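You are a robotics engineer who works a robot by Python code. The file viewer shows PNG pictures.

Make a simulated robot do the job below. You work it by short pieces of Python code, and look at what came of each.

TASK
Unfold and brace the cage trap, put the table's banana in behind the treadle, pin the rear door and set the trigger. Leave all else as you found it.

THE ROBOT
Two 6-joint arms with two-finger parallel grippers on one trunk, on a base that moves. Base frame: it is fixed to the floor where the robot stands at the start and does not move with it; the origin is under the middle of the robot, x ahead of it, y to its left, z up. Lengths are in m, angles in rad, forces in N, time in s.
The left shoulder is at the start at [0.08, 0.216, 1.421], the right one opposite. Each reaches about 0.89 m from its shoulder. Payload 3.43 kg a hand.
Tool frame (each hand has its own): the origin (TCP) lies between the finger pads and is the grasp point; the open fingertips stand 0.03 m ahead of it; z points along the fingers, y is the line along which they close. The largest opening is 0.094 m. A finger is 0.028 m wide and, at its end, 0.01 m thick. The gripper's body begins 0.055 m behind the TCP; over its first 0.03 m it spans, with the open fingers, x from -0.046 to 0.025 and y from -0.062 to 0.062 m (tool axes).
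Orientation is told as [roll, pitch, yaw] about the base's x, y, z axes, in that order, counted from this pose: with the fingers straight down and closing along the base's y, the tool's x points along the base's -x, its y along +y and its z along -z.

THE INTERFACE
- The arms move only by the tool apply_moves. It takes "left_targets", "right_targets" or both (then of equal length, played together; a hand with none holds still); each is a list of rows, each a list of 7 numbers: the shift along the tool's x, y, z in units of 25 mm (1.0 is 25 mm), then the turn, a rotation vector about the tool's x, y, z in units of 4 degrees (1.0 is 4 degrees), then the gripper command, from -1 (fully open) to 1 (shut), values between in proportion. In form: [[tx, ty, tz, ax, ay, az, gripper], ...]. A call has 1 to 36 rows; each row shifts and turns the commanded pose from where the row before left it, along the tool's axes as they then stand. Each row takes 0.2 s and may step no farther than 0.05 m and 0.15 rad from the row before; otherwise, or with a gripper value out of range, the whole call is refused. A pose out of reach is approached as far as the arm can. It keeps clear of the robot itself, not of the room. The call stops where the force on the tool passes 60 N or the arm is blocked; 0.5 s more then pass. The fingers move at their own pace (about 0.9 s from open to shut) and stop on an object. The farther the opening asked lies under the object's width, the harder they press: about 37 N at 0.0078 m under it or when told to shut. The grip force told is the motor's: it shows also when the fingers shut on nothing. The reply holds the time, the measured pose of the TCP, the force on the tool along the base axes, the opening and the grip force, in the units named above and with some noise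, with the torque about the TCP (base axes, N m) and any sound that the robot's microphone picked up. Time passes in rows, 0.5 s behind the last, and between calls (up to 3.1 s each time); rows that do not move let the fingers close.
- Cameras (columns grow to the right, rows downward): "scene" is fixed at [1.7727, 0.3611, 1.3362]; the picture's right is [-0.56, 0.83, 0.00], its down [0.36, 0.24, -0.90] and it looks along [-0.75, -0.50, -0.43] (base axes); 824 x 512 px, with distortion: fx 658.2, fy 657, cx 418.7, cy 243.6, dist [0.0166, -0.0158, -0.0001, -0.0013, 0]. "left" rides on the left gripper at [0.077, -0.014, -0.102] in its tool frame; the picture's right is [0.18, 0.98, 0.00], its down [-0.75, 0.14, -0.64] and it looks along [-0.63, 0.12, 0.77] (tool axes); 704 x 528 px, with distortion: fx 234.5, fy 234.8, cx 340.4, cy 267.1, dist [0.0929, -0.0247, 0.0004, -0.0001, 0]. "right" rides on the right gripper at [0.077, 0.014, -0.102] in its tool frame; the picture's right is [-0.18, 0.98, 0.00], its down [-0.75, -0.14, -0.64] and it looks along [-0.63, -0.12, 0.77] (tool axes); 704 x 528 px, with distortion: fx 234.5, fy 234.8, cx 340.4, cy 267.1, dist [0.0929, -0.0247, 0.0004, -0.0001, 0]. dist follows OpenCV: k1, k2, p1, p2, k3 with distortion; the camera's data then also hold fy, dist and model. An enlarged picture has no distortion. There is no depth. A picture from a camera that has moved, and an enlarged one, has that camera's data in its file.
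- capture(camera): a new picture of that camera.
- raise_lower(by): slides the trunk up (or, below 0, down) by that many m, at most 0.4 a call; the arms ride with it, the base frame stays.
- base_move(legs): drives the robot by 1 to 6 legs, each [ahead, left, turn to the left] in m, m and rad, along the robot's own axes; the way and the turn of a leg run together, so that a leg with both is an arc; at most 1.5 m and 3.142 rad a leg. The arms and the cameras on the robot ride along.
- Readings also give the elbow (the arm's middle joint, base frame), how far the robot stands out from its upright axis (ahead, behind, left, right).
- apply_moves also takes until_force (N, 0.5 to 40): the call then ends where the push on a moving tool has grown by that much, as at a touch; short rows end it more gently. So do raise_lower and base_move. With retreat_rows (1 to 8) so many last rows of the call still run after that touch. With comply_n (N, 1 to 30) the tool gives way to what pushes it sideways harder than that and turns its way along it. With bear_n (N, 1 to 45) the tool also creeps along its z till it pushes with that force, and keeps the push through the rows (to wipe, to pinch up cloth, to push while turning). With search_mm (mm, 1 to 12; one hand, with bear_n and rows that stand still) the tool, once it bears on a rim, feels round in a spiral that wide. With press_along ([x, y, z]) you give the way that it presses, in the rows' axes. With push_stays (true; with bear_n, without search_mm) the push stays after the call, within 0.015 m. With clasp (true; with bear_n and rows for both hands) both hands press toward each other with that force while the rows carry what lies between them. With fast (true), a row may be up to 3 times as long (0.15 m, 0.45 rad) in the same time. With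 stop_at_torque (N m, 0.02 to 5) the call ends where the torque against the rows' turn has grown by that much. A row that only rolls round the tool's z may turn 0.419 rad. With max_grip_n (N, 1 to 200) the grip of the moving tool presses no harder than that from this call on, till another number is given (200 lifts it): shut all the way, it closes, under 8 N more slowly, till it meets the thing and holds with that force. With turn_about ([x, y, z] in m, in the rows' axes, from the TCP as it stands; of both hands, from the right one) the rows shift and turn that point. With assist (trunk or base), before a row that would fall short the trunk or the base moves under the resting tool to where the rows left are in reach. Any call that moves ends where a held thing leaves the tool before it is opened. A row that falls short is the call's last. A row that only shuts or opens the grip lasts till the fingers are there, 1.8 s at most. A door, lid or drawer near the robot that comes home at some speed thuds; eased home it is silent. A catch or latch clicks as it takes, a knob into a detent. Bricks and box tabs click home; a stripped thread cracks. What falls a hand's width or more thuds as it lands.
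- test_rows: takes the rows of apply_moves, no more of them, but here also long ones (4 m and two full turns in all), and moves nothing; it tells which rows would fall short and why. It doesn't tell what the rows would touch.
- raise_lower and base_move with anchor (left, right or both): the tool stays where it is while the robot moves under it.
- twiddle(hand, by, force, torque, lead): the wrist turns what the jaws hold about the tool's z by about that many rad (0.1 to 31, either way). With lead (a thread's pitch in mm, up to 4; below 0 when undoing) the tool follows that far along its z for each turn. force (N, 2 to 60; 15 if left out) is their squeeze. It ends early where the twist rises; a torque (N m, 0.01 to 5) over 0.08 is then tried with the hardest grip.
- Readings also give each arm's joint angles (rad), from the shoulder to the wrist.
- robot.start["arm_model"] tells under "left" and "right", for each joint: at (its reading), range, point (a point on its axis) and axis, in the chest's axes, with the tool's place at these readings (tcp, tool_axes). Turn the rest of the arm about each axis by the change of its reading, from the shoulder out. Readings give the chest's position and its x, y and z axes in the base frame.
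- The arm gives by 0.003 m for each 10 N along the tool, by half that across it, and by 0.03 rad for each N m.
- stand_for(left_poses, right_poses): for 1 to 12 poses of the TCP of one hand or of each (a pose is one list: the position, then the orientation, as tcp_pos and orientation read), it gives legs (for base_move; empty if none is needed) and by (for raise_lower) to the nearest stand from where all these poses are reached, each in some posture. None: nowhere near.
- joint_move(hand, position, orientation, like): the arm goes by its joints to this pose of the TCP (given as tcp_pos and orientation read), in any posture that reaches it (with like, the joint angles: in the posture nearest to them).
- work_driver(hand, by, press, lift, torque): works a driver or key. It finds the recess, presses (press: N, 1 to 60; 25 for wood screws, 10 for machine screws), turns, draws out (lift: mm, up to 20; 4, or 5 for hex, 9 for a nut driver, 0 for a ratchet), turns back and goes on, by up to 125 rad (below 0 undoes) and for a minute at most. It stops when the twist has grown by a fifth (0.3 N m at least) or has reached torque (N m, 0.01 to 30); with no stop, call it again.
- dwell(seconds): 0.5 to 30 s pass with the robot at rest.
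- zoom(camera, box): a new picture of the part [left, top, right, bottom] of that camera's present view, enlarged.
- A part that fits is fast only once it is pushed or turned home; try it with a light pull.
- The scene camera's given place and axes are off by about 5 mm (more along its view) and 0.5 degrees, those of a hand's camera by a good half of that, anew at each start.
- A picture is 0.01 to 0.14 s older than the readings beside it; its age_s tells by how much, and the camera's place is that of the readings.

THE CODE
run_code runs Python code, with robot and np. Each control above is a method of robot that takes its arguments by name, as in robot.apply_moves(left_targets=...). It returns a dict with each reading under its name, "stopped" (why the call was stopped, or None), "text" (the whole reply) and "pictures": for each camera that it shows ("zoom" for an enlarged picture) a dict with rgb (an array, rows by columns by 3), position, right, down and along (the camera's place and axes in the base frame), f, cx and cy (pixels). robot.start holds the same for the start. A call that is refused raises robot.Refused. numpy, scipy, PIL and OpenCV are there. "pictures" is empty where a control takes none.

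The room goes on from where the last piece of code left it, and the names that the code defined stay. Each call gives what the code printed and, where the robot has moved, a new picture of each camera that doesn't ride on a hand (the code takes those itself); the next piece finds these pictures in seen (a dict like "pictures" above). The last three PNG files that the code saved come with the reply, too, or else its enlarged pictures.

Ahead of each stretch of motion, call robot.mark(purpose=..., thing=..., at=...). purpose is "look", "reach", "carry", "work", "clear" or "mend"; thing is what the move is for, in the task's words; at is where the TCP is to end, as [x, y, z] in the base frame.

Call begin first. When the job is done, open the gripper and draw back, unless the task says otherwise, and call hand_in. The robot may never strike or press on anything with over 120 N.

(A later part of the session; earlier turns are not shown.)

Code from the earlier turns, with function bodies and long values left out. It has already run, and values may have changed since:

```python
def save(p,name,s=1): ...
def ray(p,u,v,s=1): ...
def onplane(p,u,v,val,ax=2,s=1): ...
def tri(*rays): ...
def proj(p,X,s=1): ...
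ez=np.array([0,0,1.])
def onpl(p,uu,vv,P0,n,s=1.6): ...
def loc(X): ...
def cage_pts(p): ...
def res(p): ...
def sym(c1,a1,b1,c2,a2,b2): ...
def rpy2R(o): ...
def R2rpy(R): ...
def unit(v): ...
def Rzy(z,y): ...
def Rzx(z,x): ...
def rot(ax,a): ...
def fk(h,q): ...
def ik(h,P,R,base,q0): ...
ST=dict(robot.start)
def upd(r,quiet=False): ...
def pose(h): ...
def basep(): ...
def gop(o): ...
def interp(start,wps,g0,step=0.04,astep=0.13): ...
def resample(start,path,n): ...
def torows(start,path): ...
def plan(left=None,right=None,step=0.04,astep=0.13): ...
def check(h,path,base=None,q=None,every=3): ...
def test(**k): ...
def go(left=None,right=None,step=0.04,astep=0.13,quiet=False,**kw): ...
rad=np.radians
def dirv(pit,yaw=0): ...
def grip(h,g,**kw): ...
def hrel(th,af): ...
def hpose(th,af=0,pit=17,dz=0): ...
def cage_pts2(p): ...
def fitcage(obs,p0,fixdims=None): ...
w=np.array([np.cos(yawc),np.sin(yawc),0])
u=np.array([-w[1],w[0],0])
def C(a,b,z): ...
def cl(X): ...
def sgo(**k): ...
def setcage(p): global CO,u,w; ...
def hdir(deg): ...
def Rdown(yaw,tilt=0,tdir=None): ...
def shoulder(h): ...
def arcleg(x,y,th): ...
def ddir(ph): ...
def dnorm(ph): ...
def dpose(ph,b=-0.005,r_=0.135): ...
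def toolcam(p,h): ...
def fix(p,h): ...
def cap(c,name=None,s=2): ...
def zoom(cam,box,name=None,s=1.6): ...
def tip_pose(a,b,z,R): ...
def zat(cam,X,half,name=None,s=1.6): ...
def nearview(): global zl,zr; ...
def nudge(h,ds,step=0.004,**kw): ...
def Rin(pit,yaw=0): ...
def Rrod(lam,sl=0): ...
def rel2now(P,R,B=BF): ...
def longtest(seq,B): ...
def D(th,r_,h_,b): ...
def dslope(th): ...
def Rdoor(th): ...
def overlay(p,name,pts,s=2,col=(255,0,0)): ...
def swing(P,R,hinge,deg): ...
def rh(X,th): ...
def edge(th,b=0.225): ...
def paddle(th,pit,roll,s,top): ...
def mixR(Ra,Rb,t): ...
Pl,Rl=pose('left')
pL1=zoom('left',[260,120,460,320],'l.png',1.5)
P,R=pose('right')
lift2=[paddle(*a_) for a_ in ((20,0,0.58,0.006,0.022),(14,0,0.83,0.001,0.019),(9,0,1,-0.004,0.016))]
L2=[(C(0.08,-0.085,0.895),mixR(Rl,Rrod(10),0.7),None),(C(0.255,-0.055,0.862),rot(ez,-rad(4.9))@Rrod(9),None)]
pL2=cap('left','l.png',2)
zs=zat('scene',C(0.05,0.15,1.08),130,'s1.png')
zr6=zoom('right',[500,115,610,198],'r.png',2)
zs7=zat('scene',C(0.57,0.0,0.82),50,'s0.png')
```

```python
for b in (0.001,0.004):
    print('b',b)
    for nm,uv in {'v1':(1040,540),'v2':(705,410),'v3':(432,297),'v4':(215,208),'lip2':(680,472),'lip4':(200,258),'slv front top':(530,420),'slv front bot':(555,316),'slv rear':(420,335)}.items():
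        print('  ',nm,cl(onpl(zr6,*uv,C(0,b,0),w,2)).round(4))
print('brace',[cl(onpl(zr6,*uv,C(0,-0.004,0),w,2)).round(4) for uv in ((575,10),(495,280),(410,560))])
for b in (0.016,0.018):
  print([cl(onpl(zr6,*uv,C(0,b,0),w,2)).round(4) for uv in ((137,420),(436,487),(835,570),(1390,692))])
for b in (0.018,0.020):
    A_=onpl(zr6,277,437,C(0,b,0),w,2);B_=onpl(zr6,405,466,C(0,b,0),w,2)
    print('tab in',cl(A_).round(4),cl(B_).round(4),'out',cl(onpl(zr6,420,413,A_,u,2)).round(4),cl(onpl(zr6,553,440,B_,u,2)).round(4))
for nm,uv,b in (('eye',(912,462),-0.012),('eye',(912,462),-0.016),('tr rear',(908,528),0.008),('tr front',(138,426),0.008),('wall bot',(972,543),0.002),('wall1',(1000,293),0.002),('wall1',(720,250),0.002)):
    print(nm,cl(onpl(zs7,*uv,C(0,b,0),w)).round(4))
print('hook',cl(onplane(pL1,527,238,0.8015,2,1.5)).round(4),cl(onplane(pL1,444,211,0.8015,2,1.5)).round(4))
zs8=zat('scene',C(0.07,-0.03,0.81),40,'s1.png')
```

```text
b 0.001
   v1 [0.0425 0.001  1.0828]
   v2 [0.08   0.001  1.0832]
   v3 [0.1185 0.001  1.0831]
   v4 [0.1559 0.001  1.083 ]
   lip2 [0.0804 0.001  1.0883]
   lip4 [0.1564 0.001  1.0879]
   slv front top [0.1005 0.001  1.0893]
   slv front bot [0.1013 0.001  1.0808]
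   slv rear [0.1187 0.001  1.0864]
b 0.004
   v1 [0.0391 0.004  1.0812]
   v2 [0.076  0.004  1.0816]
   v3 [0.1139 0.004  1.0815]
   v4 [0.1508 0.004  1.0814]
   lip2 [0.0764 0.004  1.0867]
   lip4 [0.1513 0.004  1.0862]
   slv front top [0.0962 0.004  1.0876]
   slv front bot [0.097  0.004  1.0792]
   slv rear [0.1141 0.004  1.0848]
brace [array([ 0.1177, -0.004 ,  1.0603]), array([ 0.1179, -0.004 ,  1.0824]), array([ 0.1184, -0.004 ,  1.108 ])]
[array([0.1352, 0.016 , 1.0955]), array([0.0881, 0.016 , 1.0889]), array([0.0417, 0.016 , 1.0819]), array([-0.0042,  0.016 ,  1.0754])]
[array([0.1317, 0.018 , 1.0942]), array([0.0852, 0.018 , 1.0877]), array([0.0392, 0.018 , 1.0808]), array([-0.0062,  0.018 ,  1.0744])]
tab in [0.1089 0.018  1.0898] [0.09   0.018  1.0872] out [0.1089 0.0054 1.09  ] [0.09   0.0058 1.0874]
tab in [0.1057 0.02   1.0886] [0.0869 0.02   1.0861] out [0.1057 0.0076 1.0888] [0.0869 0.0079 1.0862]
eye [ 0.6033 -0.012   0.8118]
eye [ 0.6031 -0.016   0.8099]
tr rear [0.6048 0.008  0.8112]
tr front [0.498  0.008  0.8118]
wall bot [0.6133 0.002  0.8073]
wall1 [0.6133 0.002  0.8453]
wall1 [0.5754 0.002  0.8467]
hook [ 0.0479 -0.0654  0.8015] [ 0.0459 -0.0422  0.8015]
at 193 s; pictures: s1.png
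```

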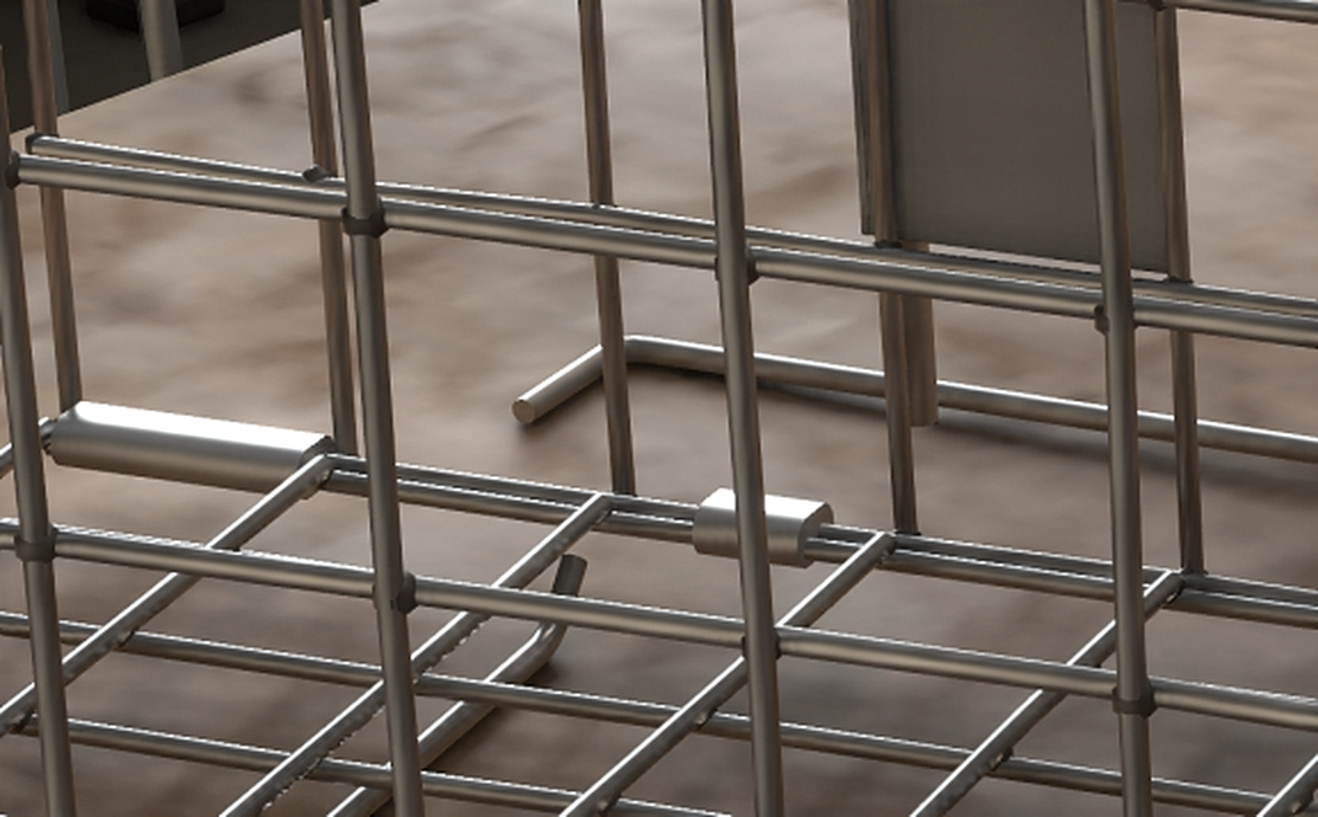

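```python
for nm,a_,b_ in (('tip',(444,211),(523,409)),('bend',(527,238),(632,348))):
    X,e=tri(ray(pL1,*a_,1.5),ray(zs8,*b_,1.6));print(nm,cl(X).round(4),e)
def Rr_(d,lam):
    # d: unit vector from eye to hook = tool x; lam: lean about the rod, fingers toward the wall
    n=unit(-ez-d*(-ez@d));s_=unit(w-d*(w@d)-n*(w@n));return Rzx(np.cos(rad(lam))*n+np.sin(rad(lam))*s_,d)
EYE0=C(0.603,-0.014,0.811);HK0=C(0.048,-0.066,0.8015);d0=unit(HK0-EYE0);LR=np.linalg.norm(HK0-EYE0)
SG=0.315;G0=EYE0+SG*d0;RG0=Rr_(d0,6);print(LR,cl(G0))
Pg=G0-0.0262*RG0[:,2];print(cl(Pg))
robot.mark(purpose='reach',thing='trigger rod',at=Pg.tolist())
r=sgo(left=[(Pg+0.009*ez,RG0,gop(0.010),0.012)])
zl7=zoom('left',[280,140,400,260],'l.png',2)
zs9=zat('scene',G0+0.015*ez,35,'s1.png');print(cl(pose('left')[0]))
```

```text
tip [ 0.0432 -0.0425  0.8029] [0.0004, 0.0004]
bend [ 0.047  -0.0656  0.8023] [0.0002, 0.0002]
0.5575116590709112 [ 0.2894 -0.0434  0.8056]
[ 0.2892 -0.0461  0.8317]
stopped: None | base [0.6368, -1.0549, 1.057] chest z 1.3498
  left [0.771, -0.3326, 0.839] [-0.101, -0.017, 1.776] F [0.2, 0.4, -0.6] T [0.02, 0.01, 0.0] open 0.0093 0.0 q [0.063, 0.84, 0.0, 0.552, 0.072, -1.316, 0.639] elb [0.6174, -0.6145, 1.1351]
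  right [1.1459, -0.6271, 1.0437] [-0.716, -1.57, 2.593] F [0.6, -1.3, -2.5] T [0.02, -0.02, -0.02] open 0.0002 5.8 q [0.389, 0.225, 0.0, 1.581, 1.48, -1.216, -1.319] elb [0.9571, -1.0188, 1.0049]
  >> left joints allow a turn about the tool's z of: [3.491, -2.269]
[ 0.2906 -0.0473  0.839 ]
at 194 s; pictures: scene, l.png, s1.png
```

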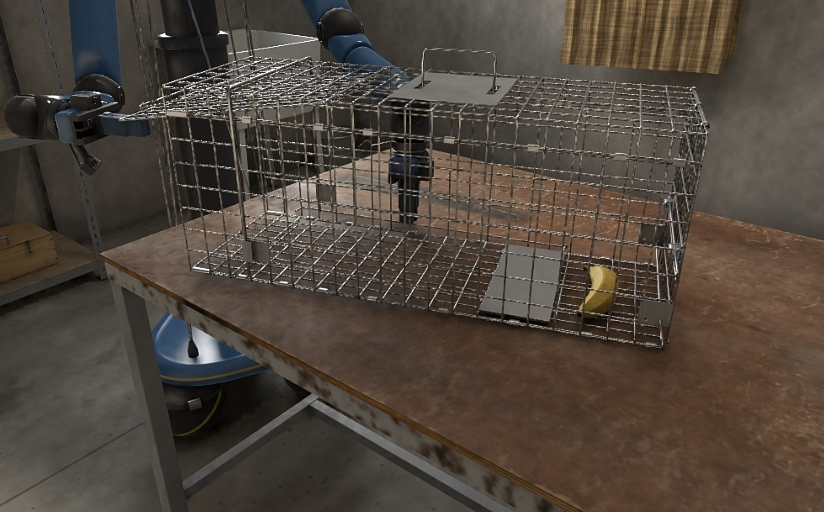

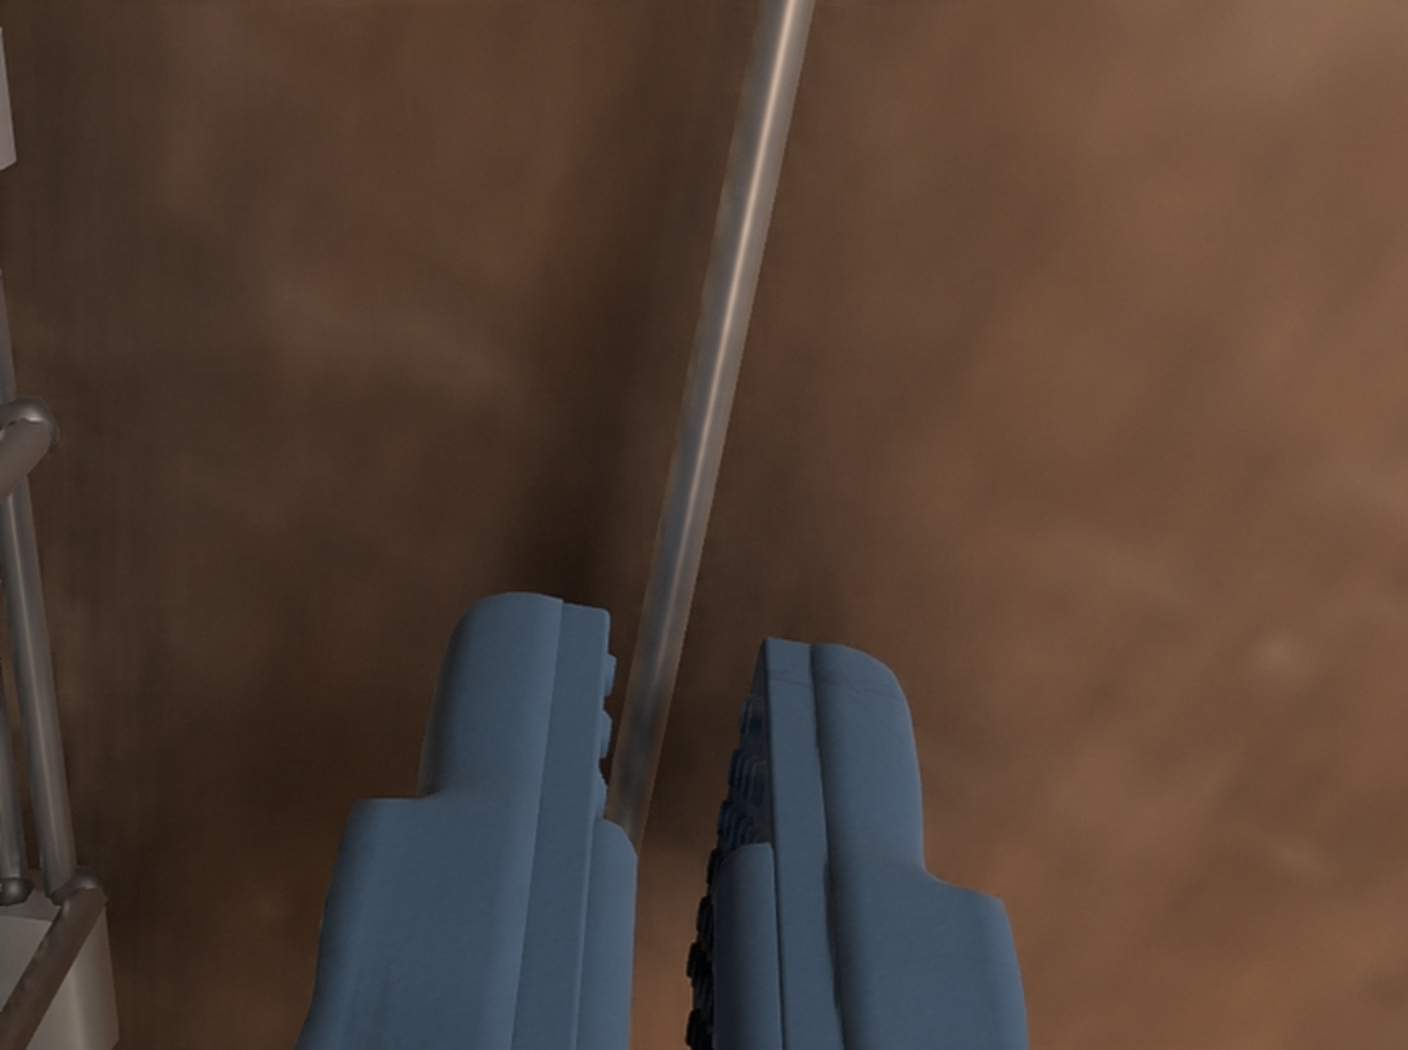

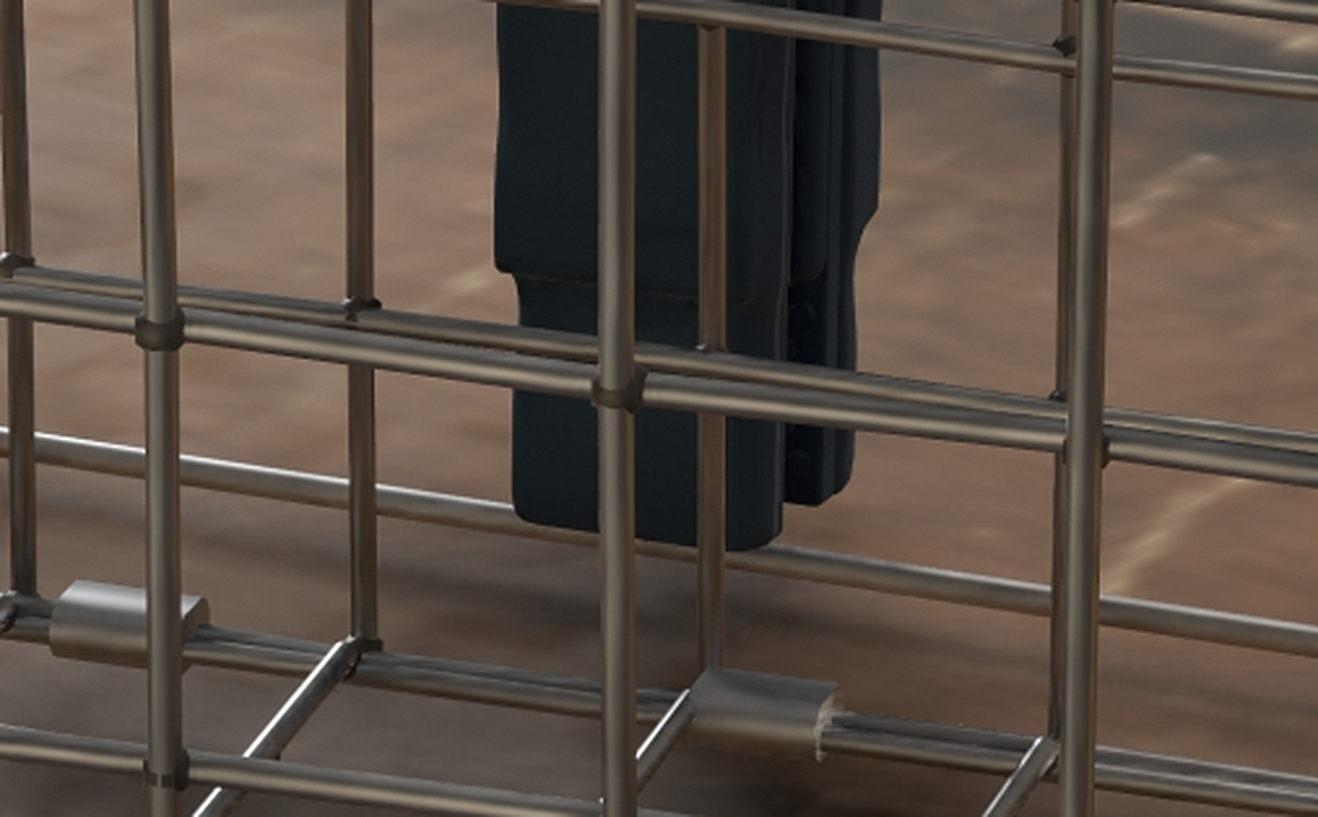

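```python
r=nudge('left',[[0,0.001,-0.005],[0,0.001,-0.0065],[0,0.001,-0.0075],[0,0.001,-0.0085],[0,0.001,-0.0092]],step=0.003,until_force=2.5)
print(cl(pose('left')[0]))
zl7=zoom('left',[280,140,400,260],'l.png',1.5)
zs9=zat('scene',G0+0.015*ez,35,'s1.png')
```

```text
stopped: stopped in row 6 (left hand): the force on the tool changed by as much as was asked; the commanded pose now lies on the row's line, as far along as the tool got | base [0.6368, -1.0549, 1.057] chest z 1.3498
  left [0.7722, -0.3323, 0.8315] [-0.101, -0.017, 1.776] F [-0.5, 0.3, 1.5] T [-0.03, 0.01, -0.05] open 0.0095 0.0 q [0.061, 0.867, 0.0, 0.469, 0.072, -1.262, 0.637] elb [0.6232, -0.6099, 1.1456]
  right [1.1458, -0.6272, 1.0438] [-0.601, -1.568, 2.474] F [0.2, -0.3, -3.6] T [0.01, -0.01, -0.03] open 0.0002 5.7 q [0.389, 0.225, 0.0, 1.581, 1.48, -1.216, -1.319] elb [0.9571, -1.0188, 1.0049]
  >> left joints allow a turn about the tool's z of: [3.491, -2.269]
  >> stopped in row 6 (left hand): the force on the tool changed by as much as was asked; the commanded pose now lies on the row's line, as far along as the tool got
[ 0.2906 -0.0461  0.8315]
at 196 s; pictures: scene, l.png, s1.png
```

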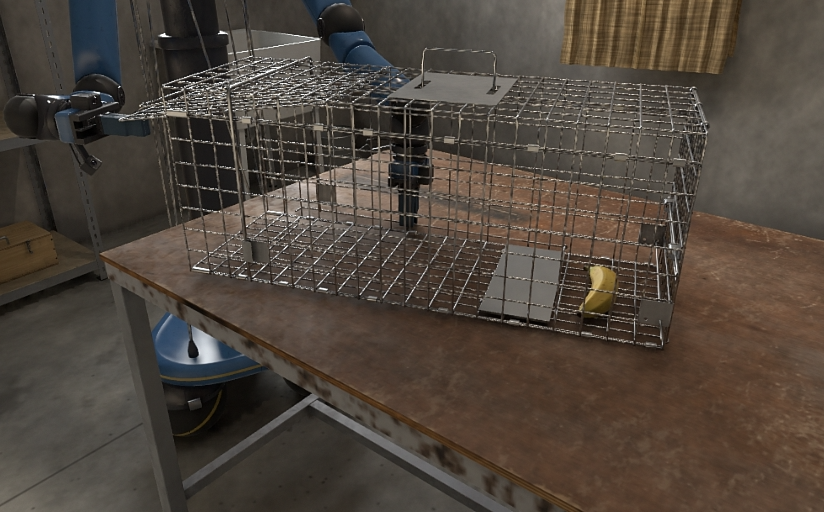

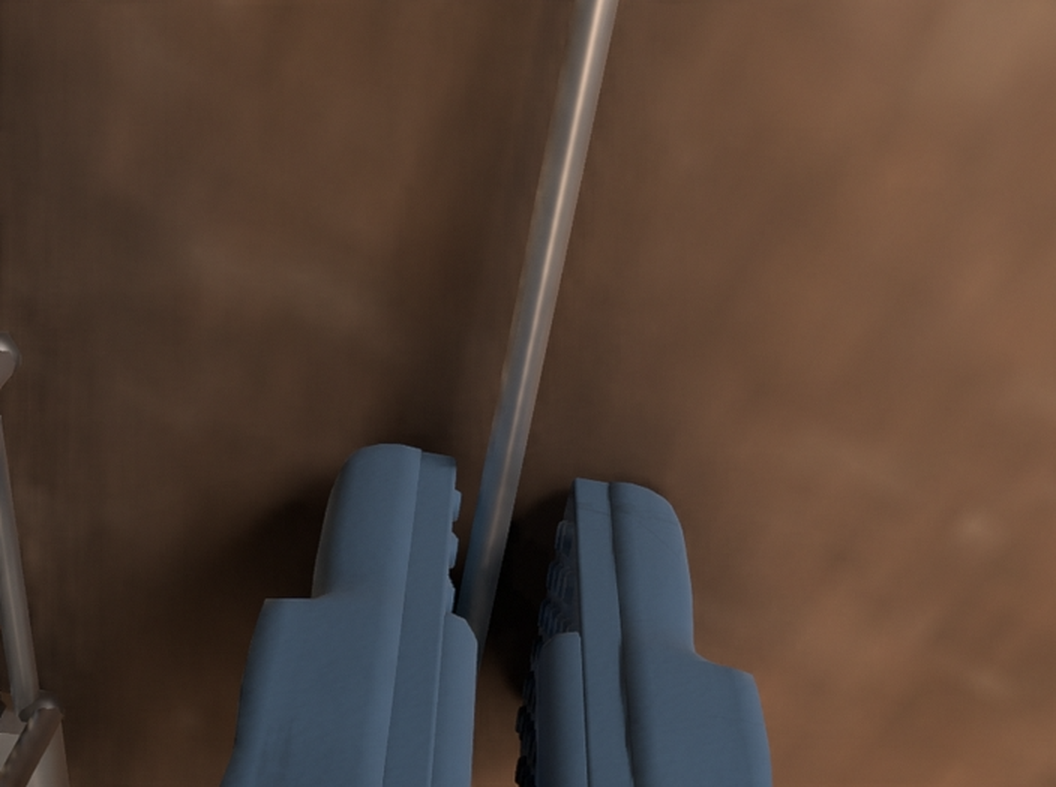

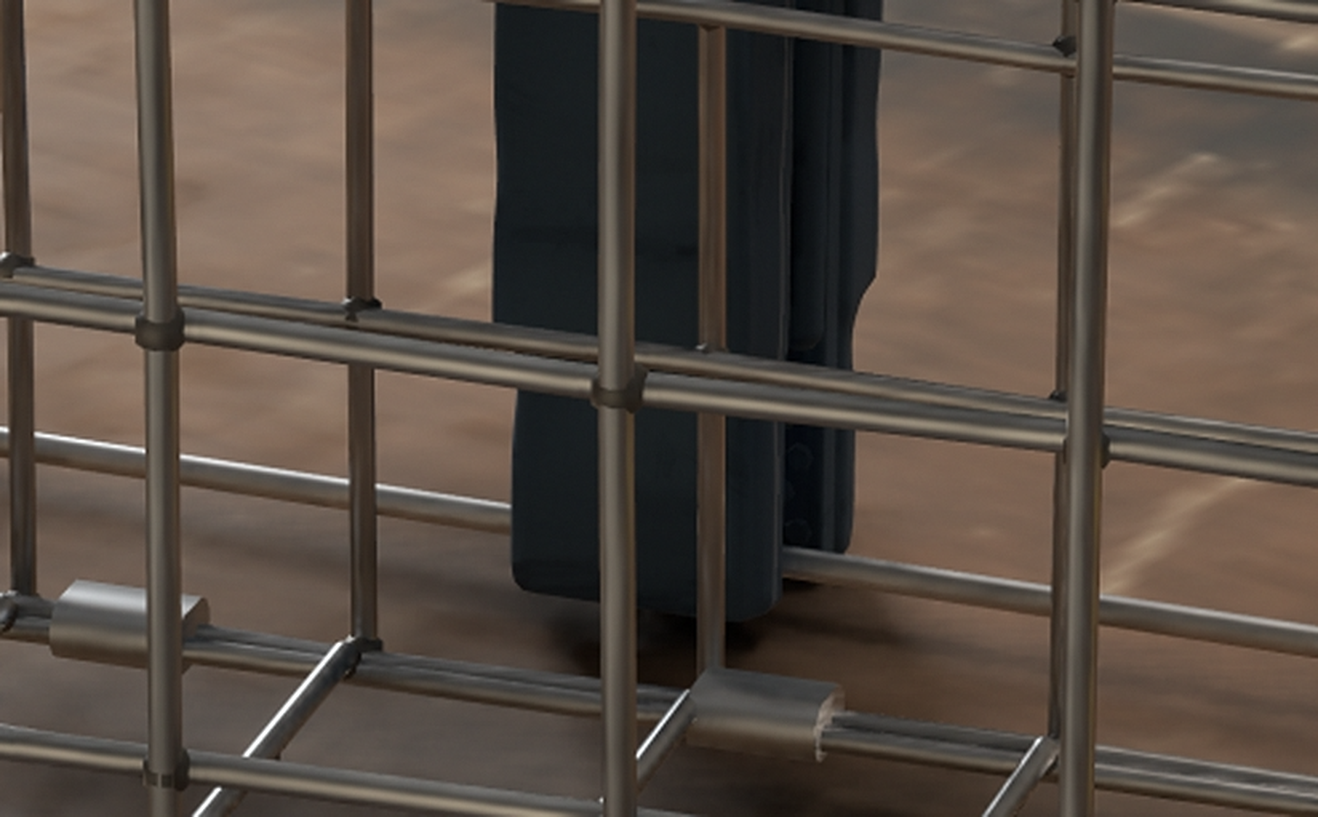

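```python
r=grip('left',1,max_grip_n=10)
P,R=pose('left');OFF=P-Pg;print(OFF@np.stack([u,w,ez],1))
def eye(tau): return C(0.497+0.106*np.cos(rad(tau)),-0.014,0.811+0.106*np.sin(rad(tau)))
def rodpose(tau,zh,bh,lam,show=False):
    E=eye(tau);e=cl(E);ah=e[0]-np.sqrt(LR**2-(zh-e[2])**2-(bh-e[1])**2);d=unit(C(ah,bh,zh)-E);R=Rr_(d,lam)
    if show: print('hook',round(ah,4),bh,zh)
    return E+SG*d-0.0262*R[:,2]+OFF,R
st=[(0,0.81,-0.065,7),(0,0.84,-0.062,13),(0,0.88,-0.058,22),(0,0.92,-0.054,31),(1,0.96,-0.05,40),(3,1.0,-0.046,49),(6,1.04,-0.042,58),(9,1.075,-0.038,66),(11,1.098,-0.035,70)]
rp=[rodpose(*s_,show=True) for s_ in st]
check('left',[(a_,b_,1) for a_,b_ in rp],every=2)
robot.mark(purpose='carry',thing='trigger rod',at=rp[-1][0].tolist())
if ST['left_opening']>0.0012:
    r=sgo(left=[(a_,b_,1) for a_,b_ in rp[:4]],astep=0.1)
zl7=zoom('left',[280,140,400,260],'l.png',1.5)
zs9=zat('scene',C(0.2,-0.04,0.89),90,'s1.png')
zs10=zat('scene',pose('left')[0]+0.02*pose('left')[1][:,2],35,'s0.png')
```

```text
stopped: None | base [0.6368, -1.0549, 1.057] chest z 1.3498
  left [0.7725, -0.3321, 0.8315] [-0.103, -0.018, 1.77] F [1.1, 1.5, 1.5] T [-0.01, -0.04, -0.12] open 0.0025 12.6 q [0.061, 0.864, 0.0, 0.478, 0.073, -1.265, 0.63] elb [0.6219, -0.6117, 1.1446]
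  right [1.146, -0.6271, 1.0437] [-0.629, -1.569, 2.505] F [0.9, -1.5, -2.7] T [0.0, 0.02, 0.0] open 0.0002 5.3 q [0.389, 0.225, 0.0, 1.581, 1.48, -1.216, -1.319] elb [0.9571, -1.0188, 1.0049]
  >> left_mean force: [-0.05, 0.5, 1.31]
  >> right_mean force: [0.41, -1.27, -2.86]
  >> left joints allow a turn about the tool's z of: [3.491, -2.269]
[ 0.0014  0.0004 -0.0002]
hook 0.0478 -0.065 0.81
hook 0.0483 -0.062 0.84
hook 0.0515 -0.058 0.88
hook 0.0577 -0.054 0.92
hook 0.0664 -0.05 0.96
hook 0.0774 -0.046 1.0
hook 0.09 -0.042 1.04
hook 0.1027 -0.038 1.075
hook 0.112 -0.035 1.098
left 0 [ 0.773 -0.332  0.836] q [ 0.07  0.86  0.    0.5   0.1  -1.29  0.62] err 0.000 elb [ 0.62 -0.61  1.14] wr [ 0.75 -0.34  1.04]
left 2 [ 0.769 -0.327  0.874] q [ 0.17  0.77  0.    0.75  0.39 -1.42  0.54] err 0.000 elb [ 0.58 -0.62  1.12] wr [ 0.69 -0.32  1.06]
left 4 [ 0.763 -0.317  0.915] q [ 0.28  0.75  0.    0.81  0.73 -1.45  0.51] err 0.000 elb [ 0.55 -0.62  1.11] wr [ 0.63 -0.31  1.07]
left 6 [ 0.758 -0.305  0.958] q [ 0.36  0.72  0.    0.83  1.06 -1.43  0.52] err 0.000 elb [ 0.53 -0.62  1.1 ] wr [ 0.58 -0.31  1.06]
left 8 [ 0.757 -0.294  0.99 ] q [ 0.39  0.69  0.    0.87  1.26 -1.37  0.57] err 0.000 elb [ 0.52 -0.62  1.09] wr [ 0.56 -0.31  1.05]
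stopped: None | base [0.6368, -1.0549, 1.057] chest z 1.3498
  left [0.7644, -0.3239, 0.8953] [-0.546, 0.193, 1.795] F [-0.2, 0.7, -0.6] T [0.11, -0.03, -0.15] open 0.0026 10.8 q [0.232, 0.745, 0.0, 0.808, 0.569, -1.449, 0.518] elb [0.5656, -0.62, 1.1112]
  right [1.1458, -0.6276, 1.0437] [-0.519, -1.569, 2.393] F [1.3, 0.8, -3.2] T [-0.05, 0.03, -0.04] open 0.0002 5.1 q [0.389, 0.225, 0.0, 1.581, 1.482, -1.216, -1.319] elb [0.9571, -1.0188, 1.0049]
  >> left joints allow a turn about the tool's z of: [3.491, -2.443]
at 199 s; pictures: scene, l.png, s1.png, s0.png
```

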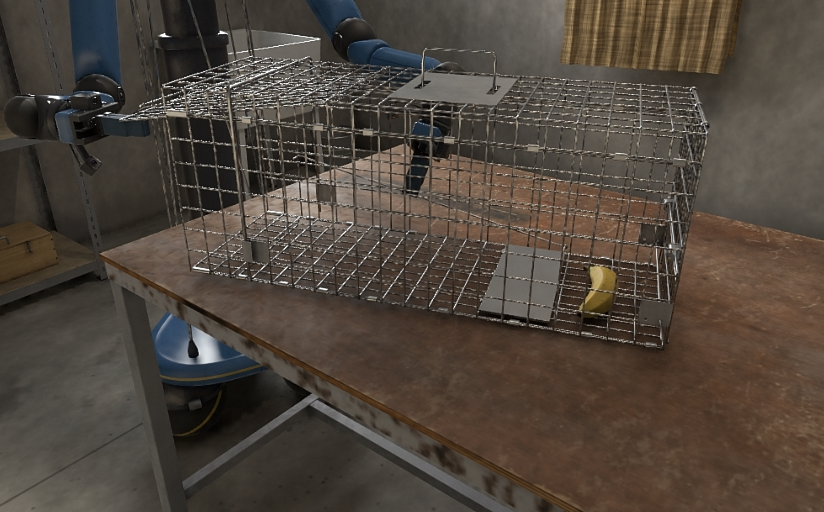

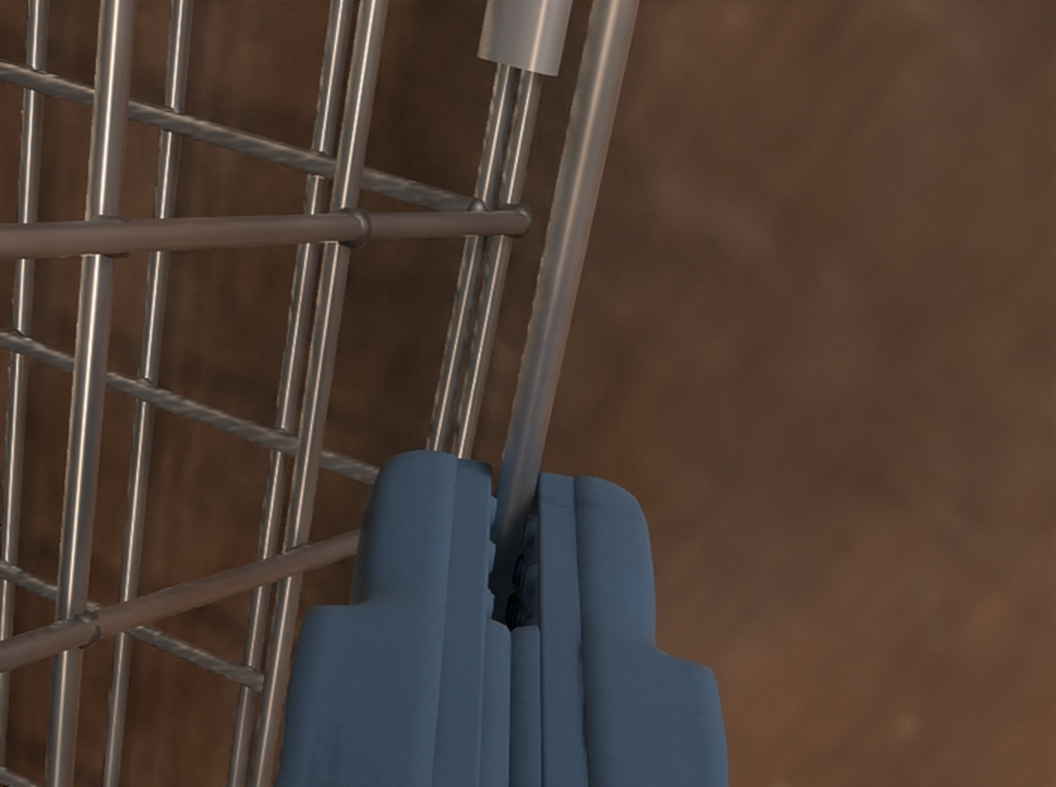

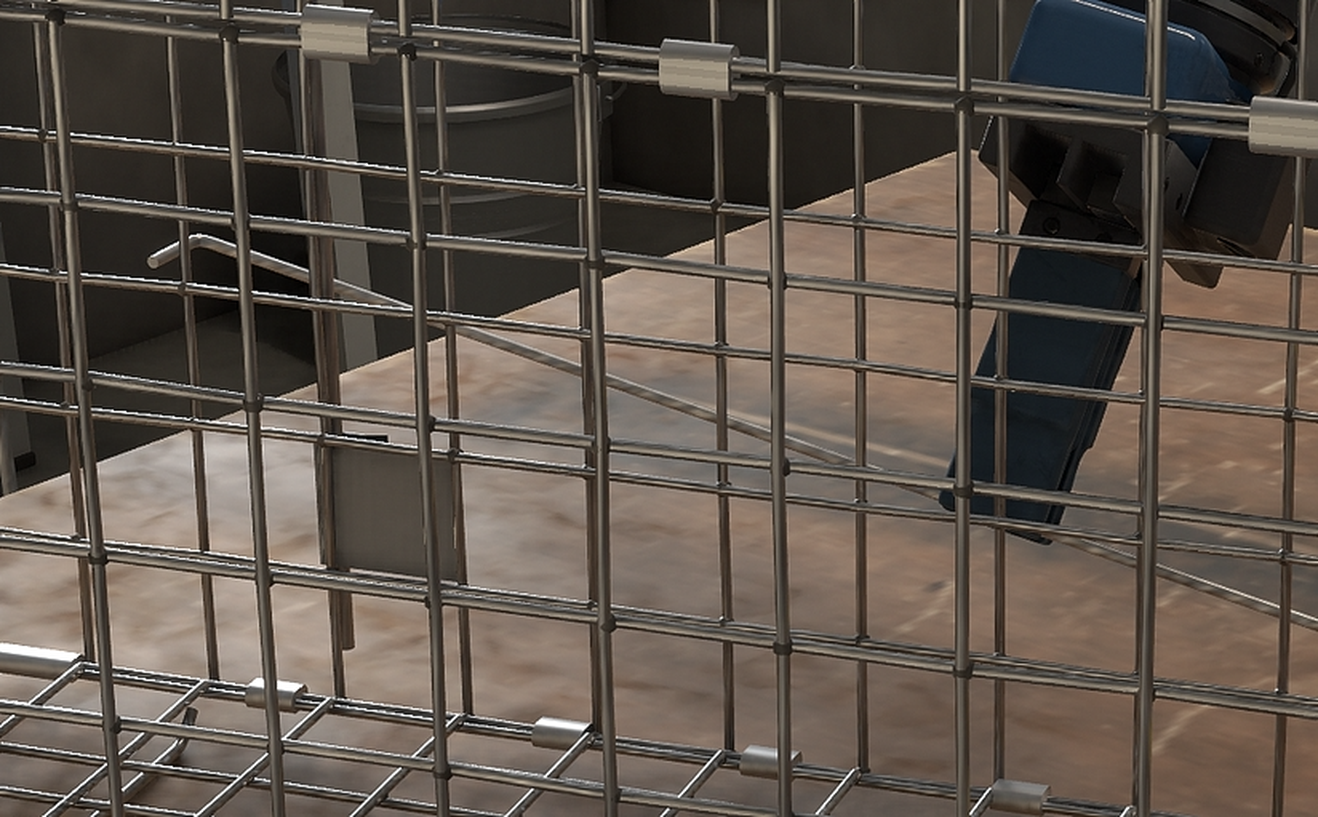

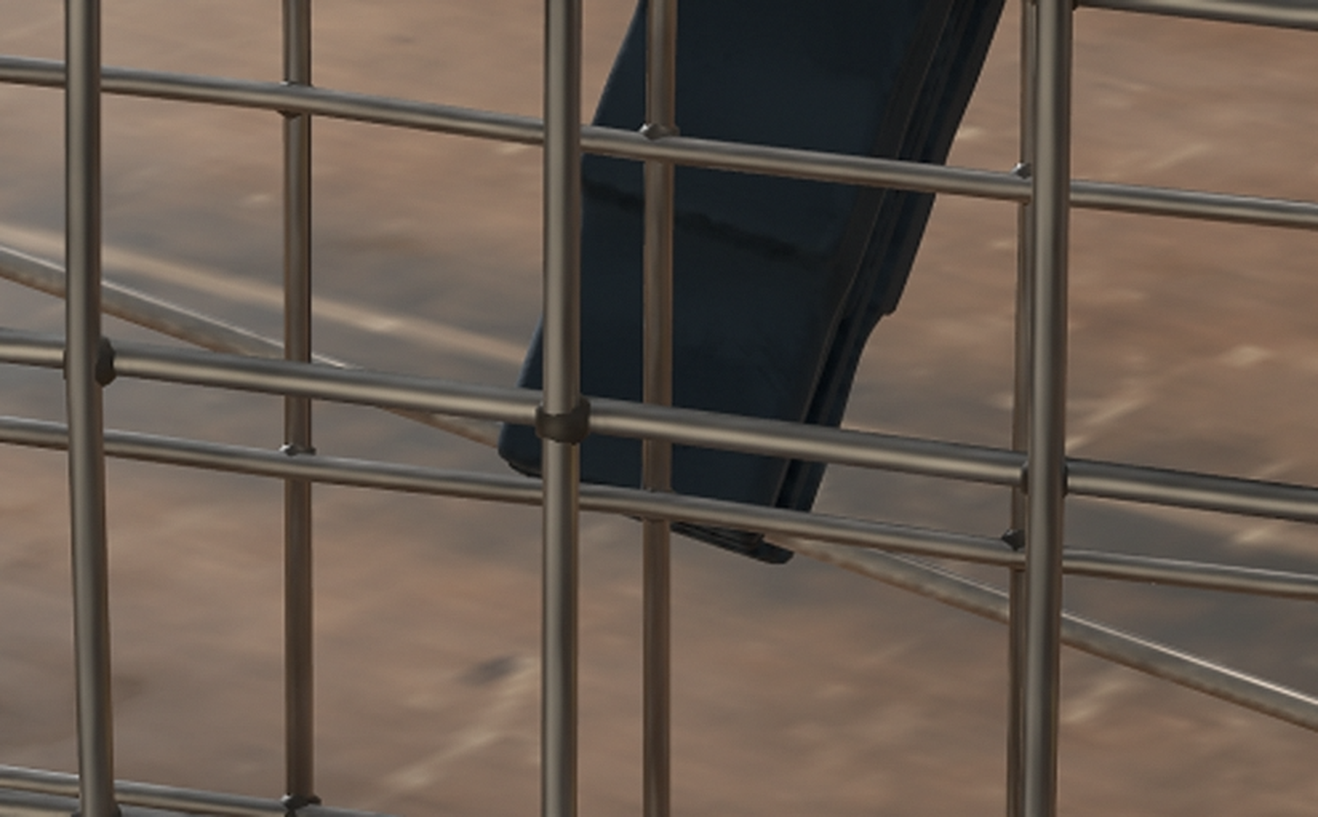

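```python
P,R=pose('left')
zz=zat('scene',P+0.026*R[:,2],18)
overlay(zz,'s1.png',[P+R@[sx*0.014,sy*0.0015,0.03] for sx in(-1,1) for sy in (-1,1)]+[P+R@[x_,0,0.0262] for x_ in (-0.035,-0.025,0.025,0.035)],1.6)
for uv in ((0,255),(200,326),(900,571),(1318,715)):
    print((R.T@(onpl(zs10,*uv,P,R[:,1])-P)).round(4))
print('hook',cl(onpl(zs9,197,240,P,R[:,1])).round(4),(R.T@(onpl(zs9,197,240,P,R[:,1])-P)).round(4))
zs7b=zat('scene',C(0.57,0.0,0.82),50,'s0.png')
```

```text
[ 0.0748 -0.      0.0258]
[ 0.0514 -0.      0.0262]
[-0.0287 -0.      0.0271]
[-0.0754 -0.      0.0274]
hook [ 0.0555 -0.0557  0.921 ] [ 0.2455 -0.      0.0255]
at 199 s; pictures: s1.png, s0.png
```

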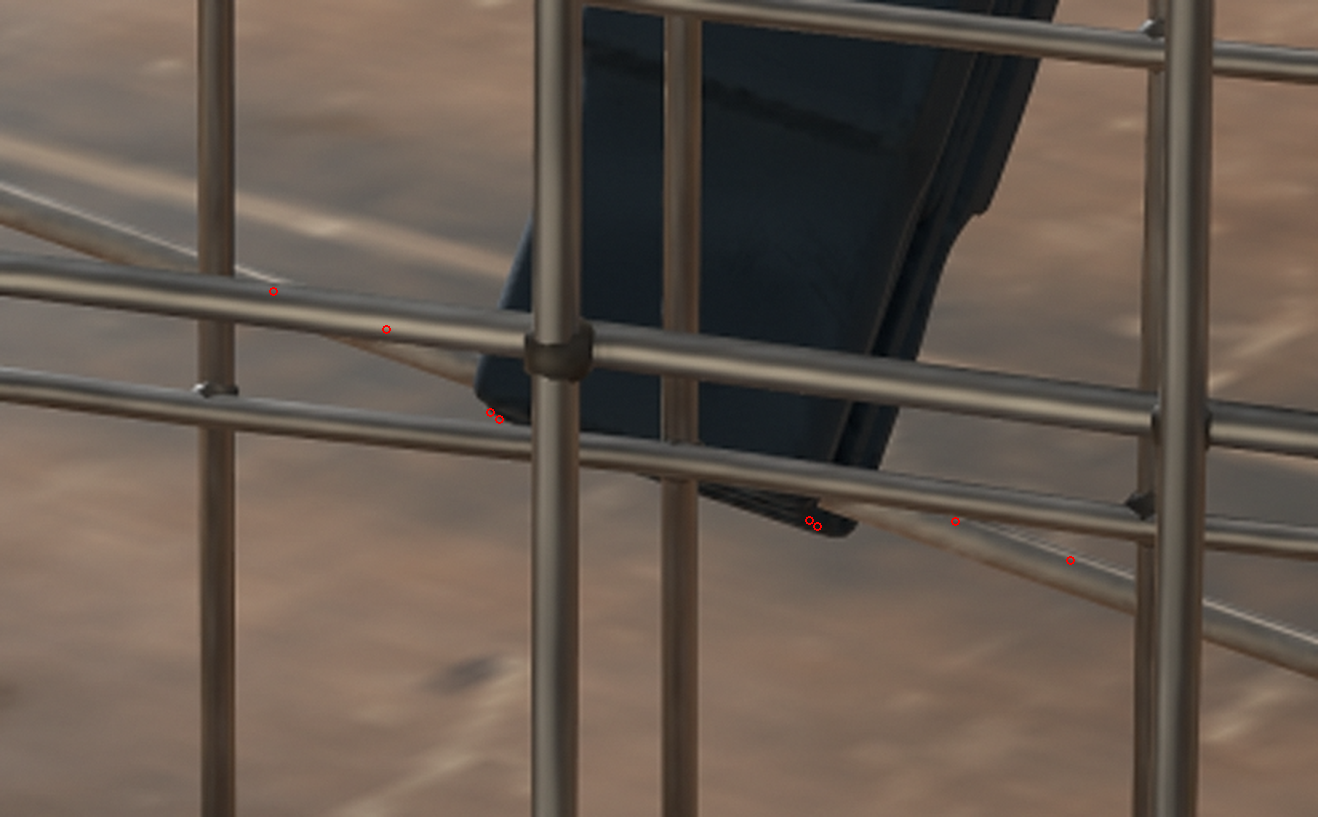

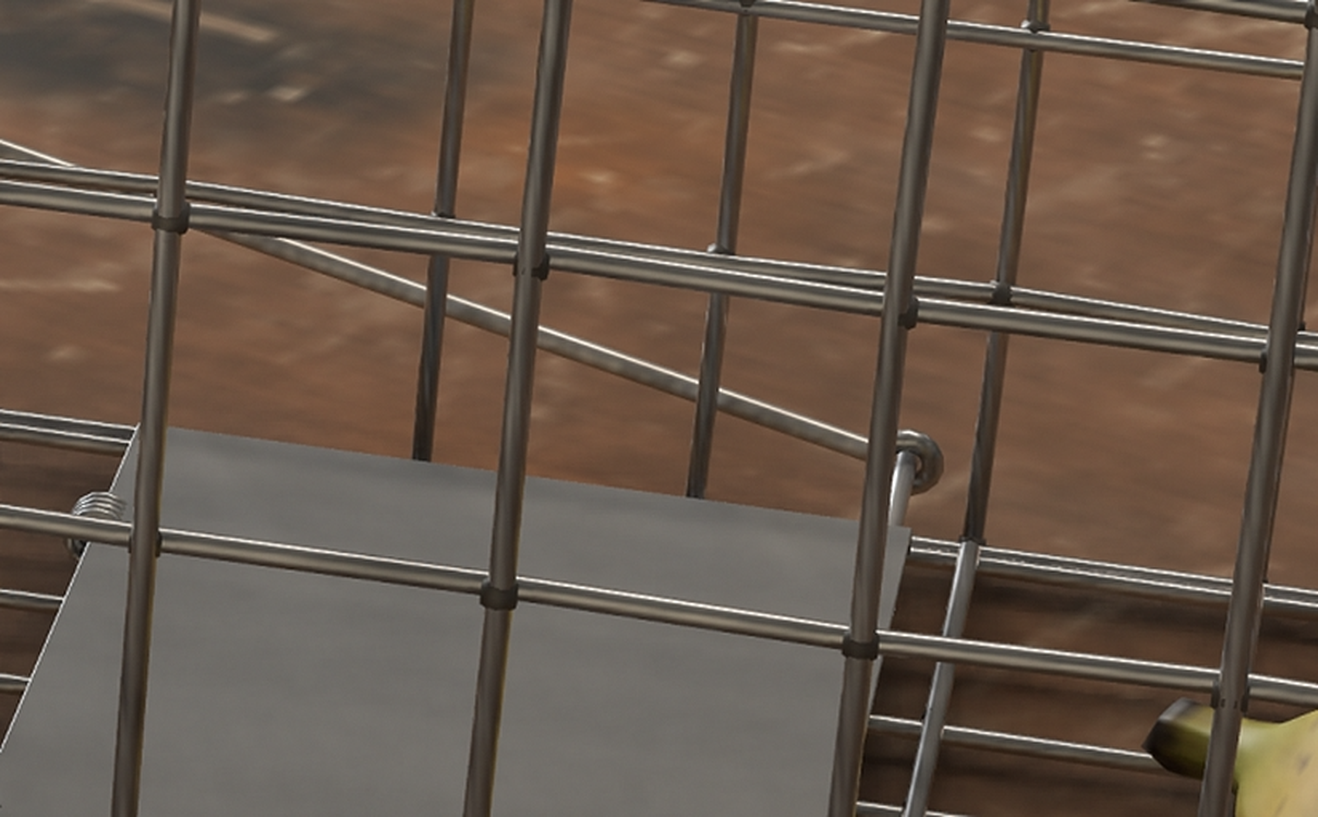

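```python
st=[(0,0.96,-0.05,42),(0,1.0,-0.046,53),(2,1.04,-0.042,64),(6,1.07,-0.038,65),(9,1.088,-0.036,65),(12,1.096,-0.035,65)]
rp=[rodpose(*s_,show=True) for s_ in st]
r=sgo(left=[(a_,b_,1) for a_,b_ in rp],astep=0.11)
P,R=pose('left')
zz=zat('scene',P+0.026*R[:,2],30)
overlay(zz,'s1.png',[P+R@[sx*0.014,sy*0.0015,0.03] for sx in(-1,1) for sy in (-1,1)]+[P+R@[x_,0,0.0262] for x_ in (-0.035,-0.025,0.025,0.035)],1.3)
zs7b=zat('scene',C(0.57,0.0,0.82),50,'s0.png')
zr7=zoom('right',[500,115,610,198],'r.png',2)
```

```text
hook 0.067 -0.05 0.96
hook 0.0795 -0.046 1.0
hook 0.0937 -0.042 1.04
hook 0.1036 -0.038 1.07
hook 0.1092 -0.036 1.088
hook 0.1095 -0.035 1.096
stopped: None | base [0.6368, -1.0549, 1.057] chest z 1.3498
  left [0.7583, -0.2929, 0.9905] [-1.127, 0.491, 1.833] F [-0.4, 1.7, -2.5] T [0.02, 0.02, 0.01] open 0.0025 11.1 q [0.379, 0.717, 0.0, 0.86, 1.178, -1.41, 0.607] elb [0.5267, -0.6165, 1.1053]
  right [1.1458, -0.6276, 1.0436] [-0.412, -1.568, 2.288] F [-0.7, -0.9, -2.6] T [0.02, -0.03, 0.02] open 0.0002 5.6 q [0.389, 0.225, 0.0, 1.581, 1.48, -1.216, -1.319] elb [0.9571, -1.0188, 1.0049]
  >> left joints allow a turn about the tool's z of: [3.491, -2.269]
at 202 s; pictures: scene, s1.png, s0.png, r.png
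```

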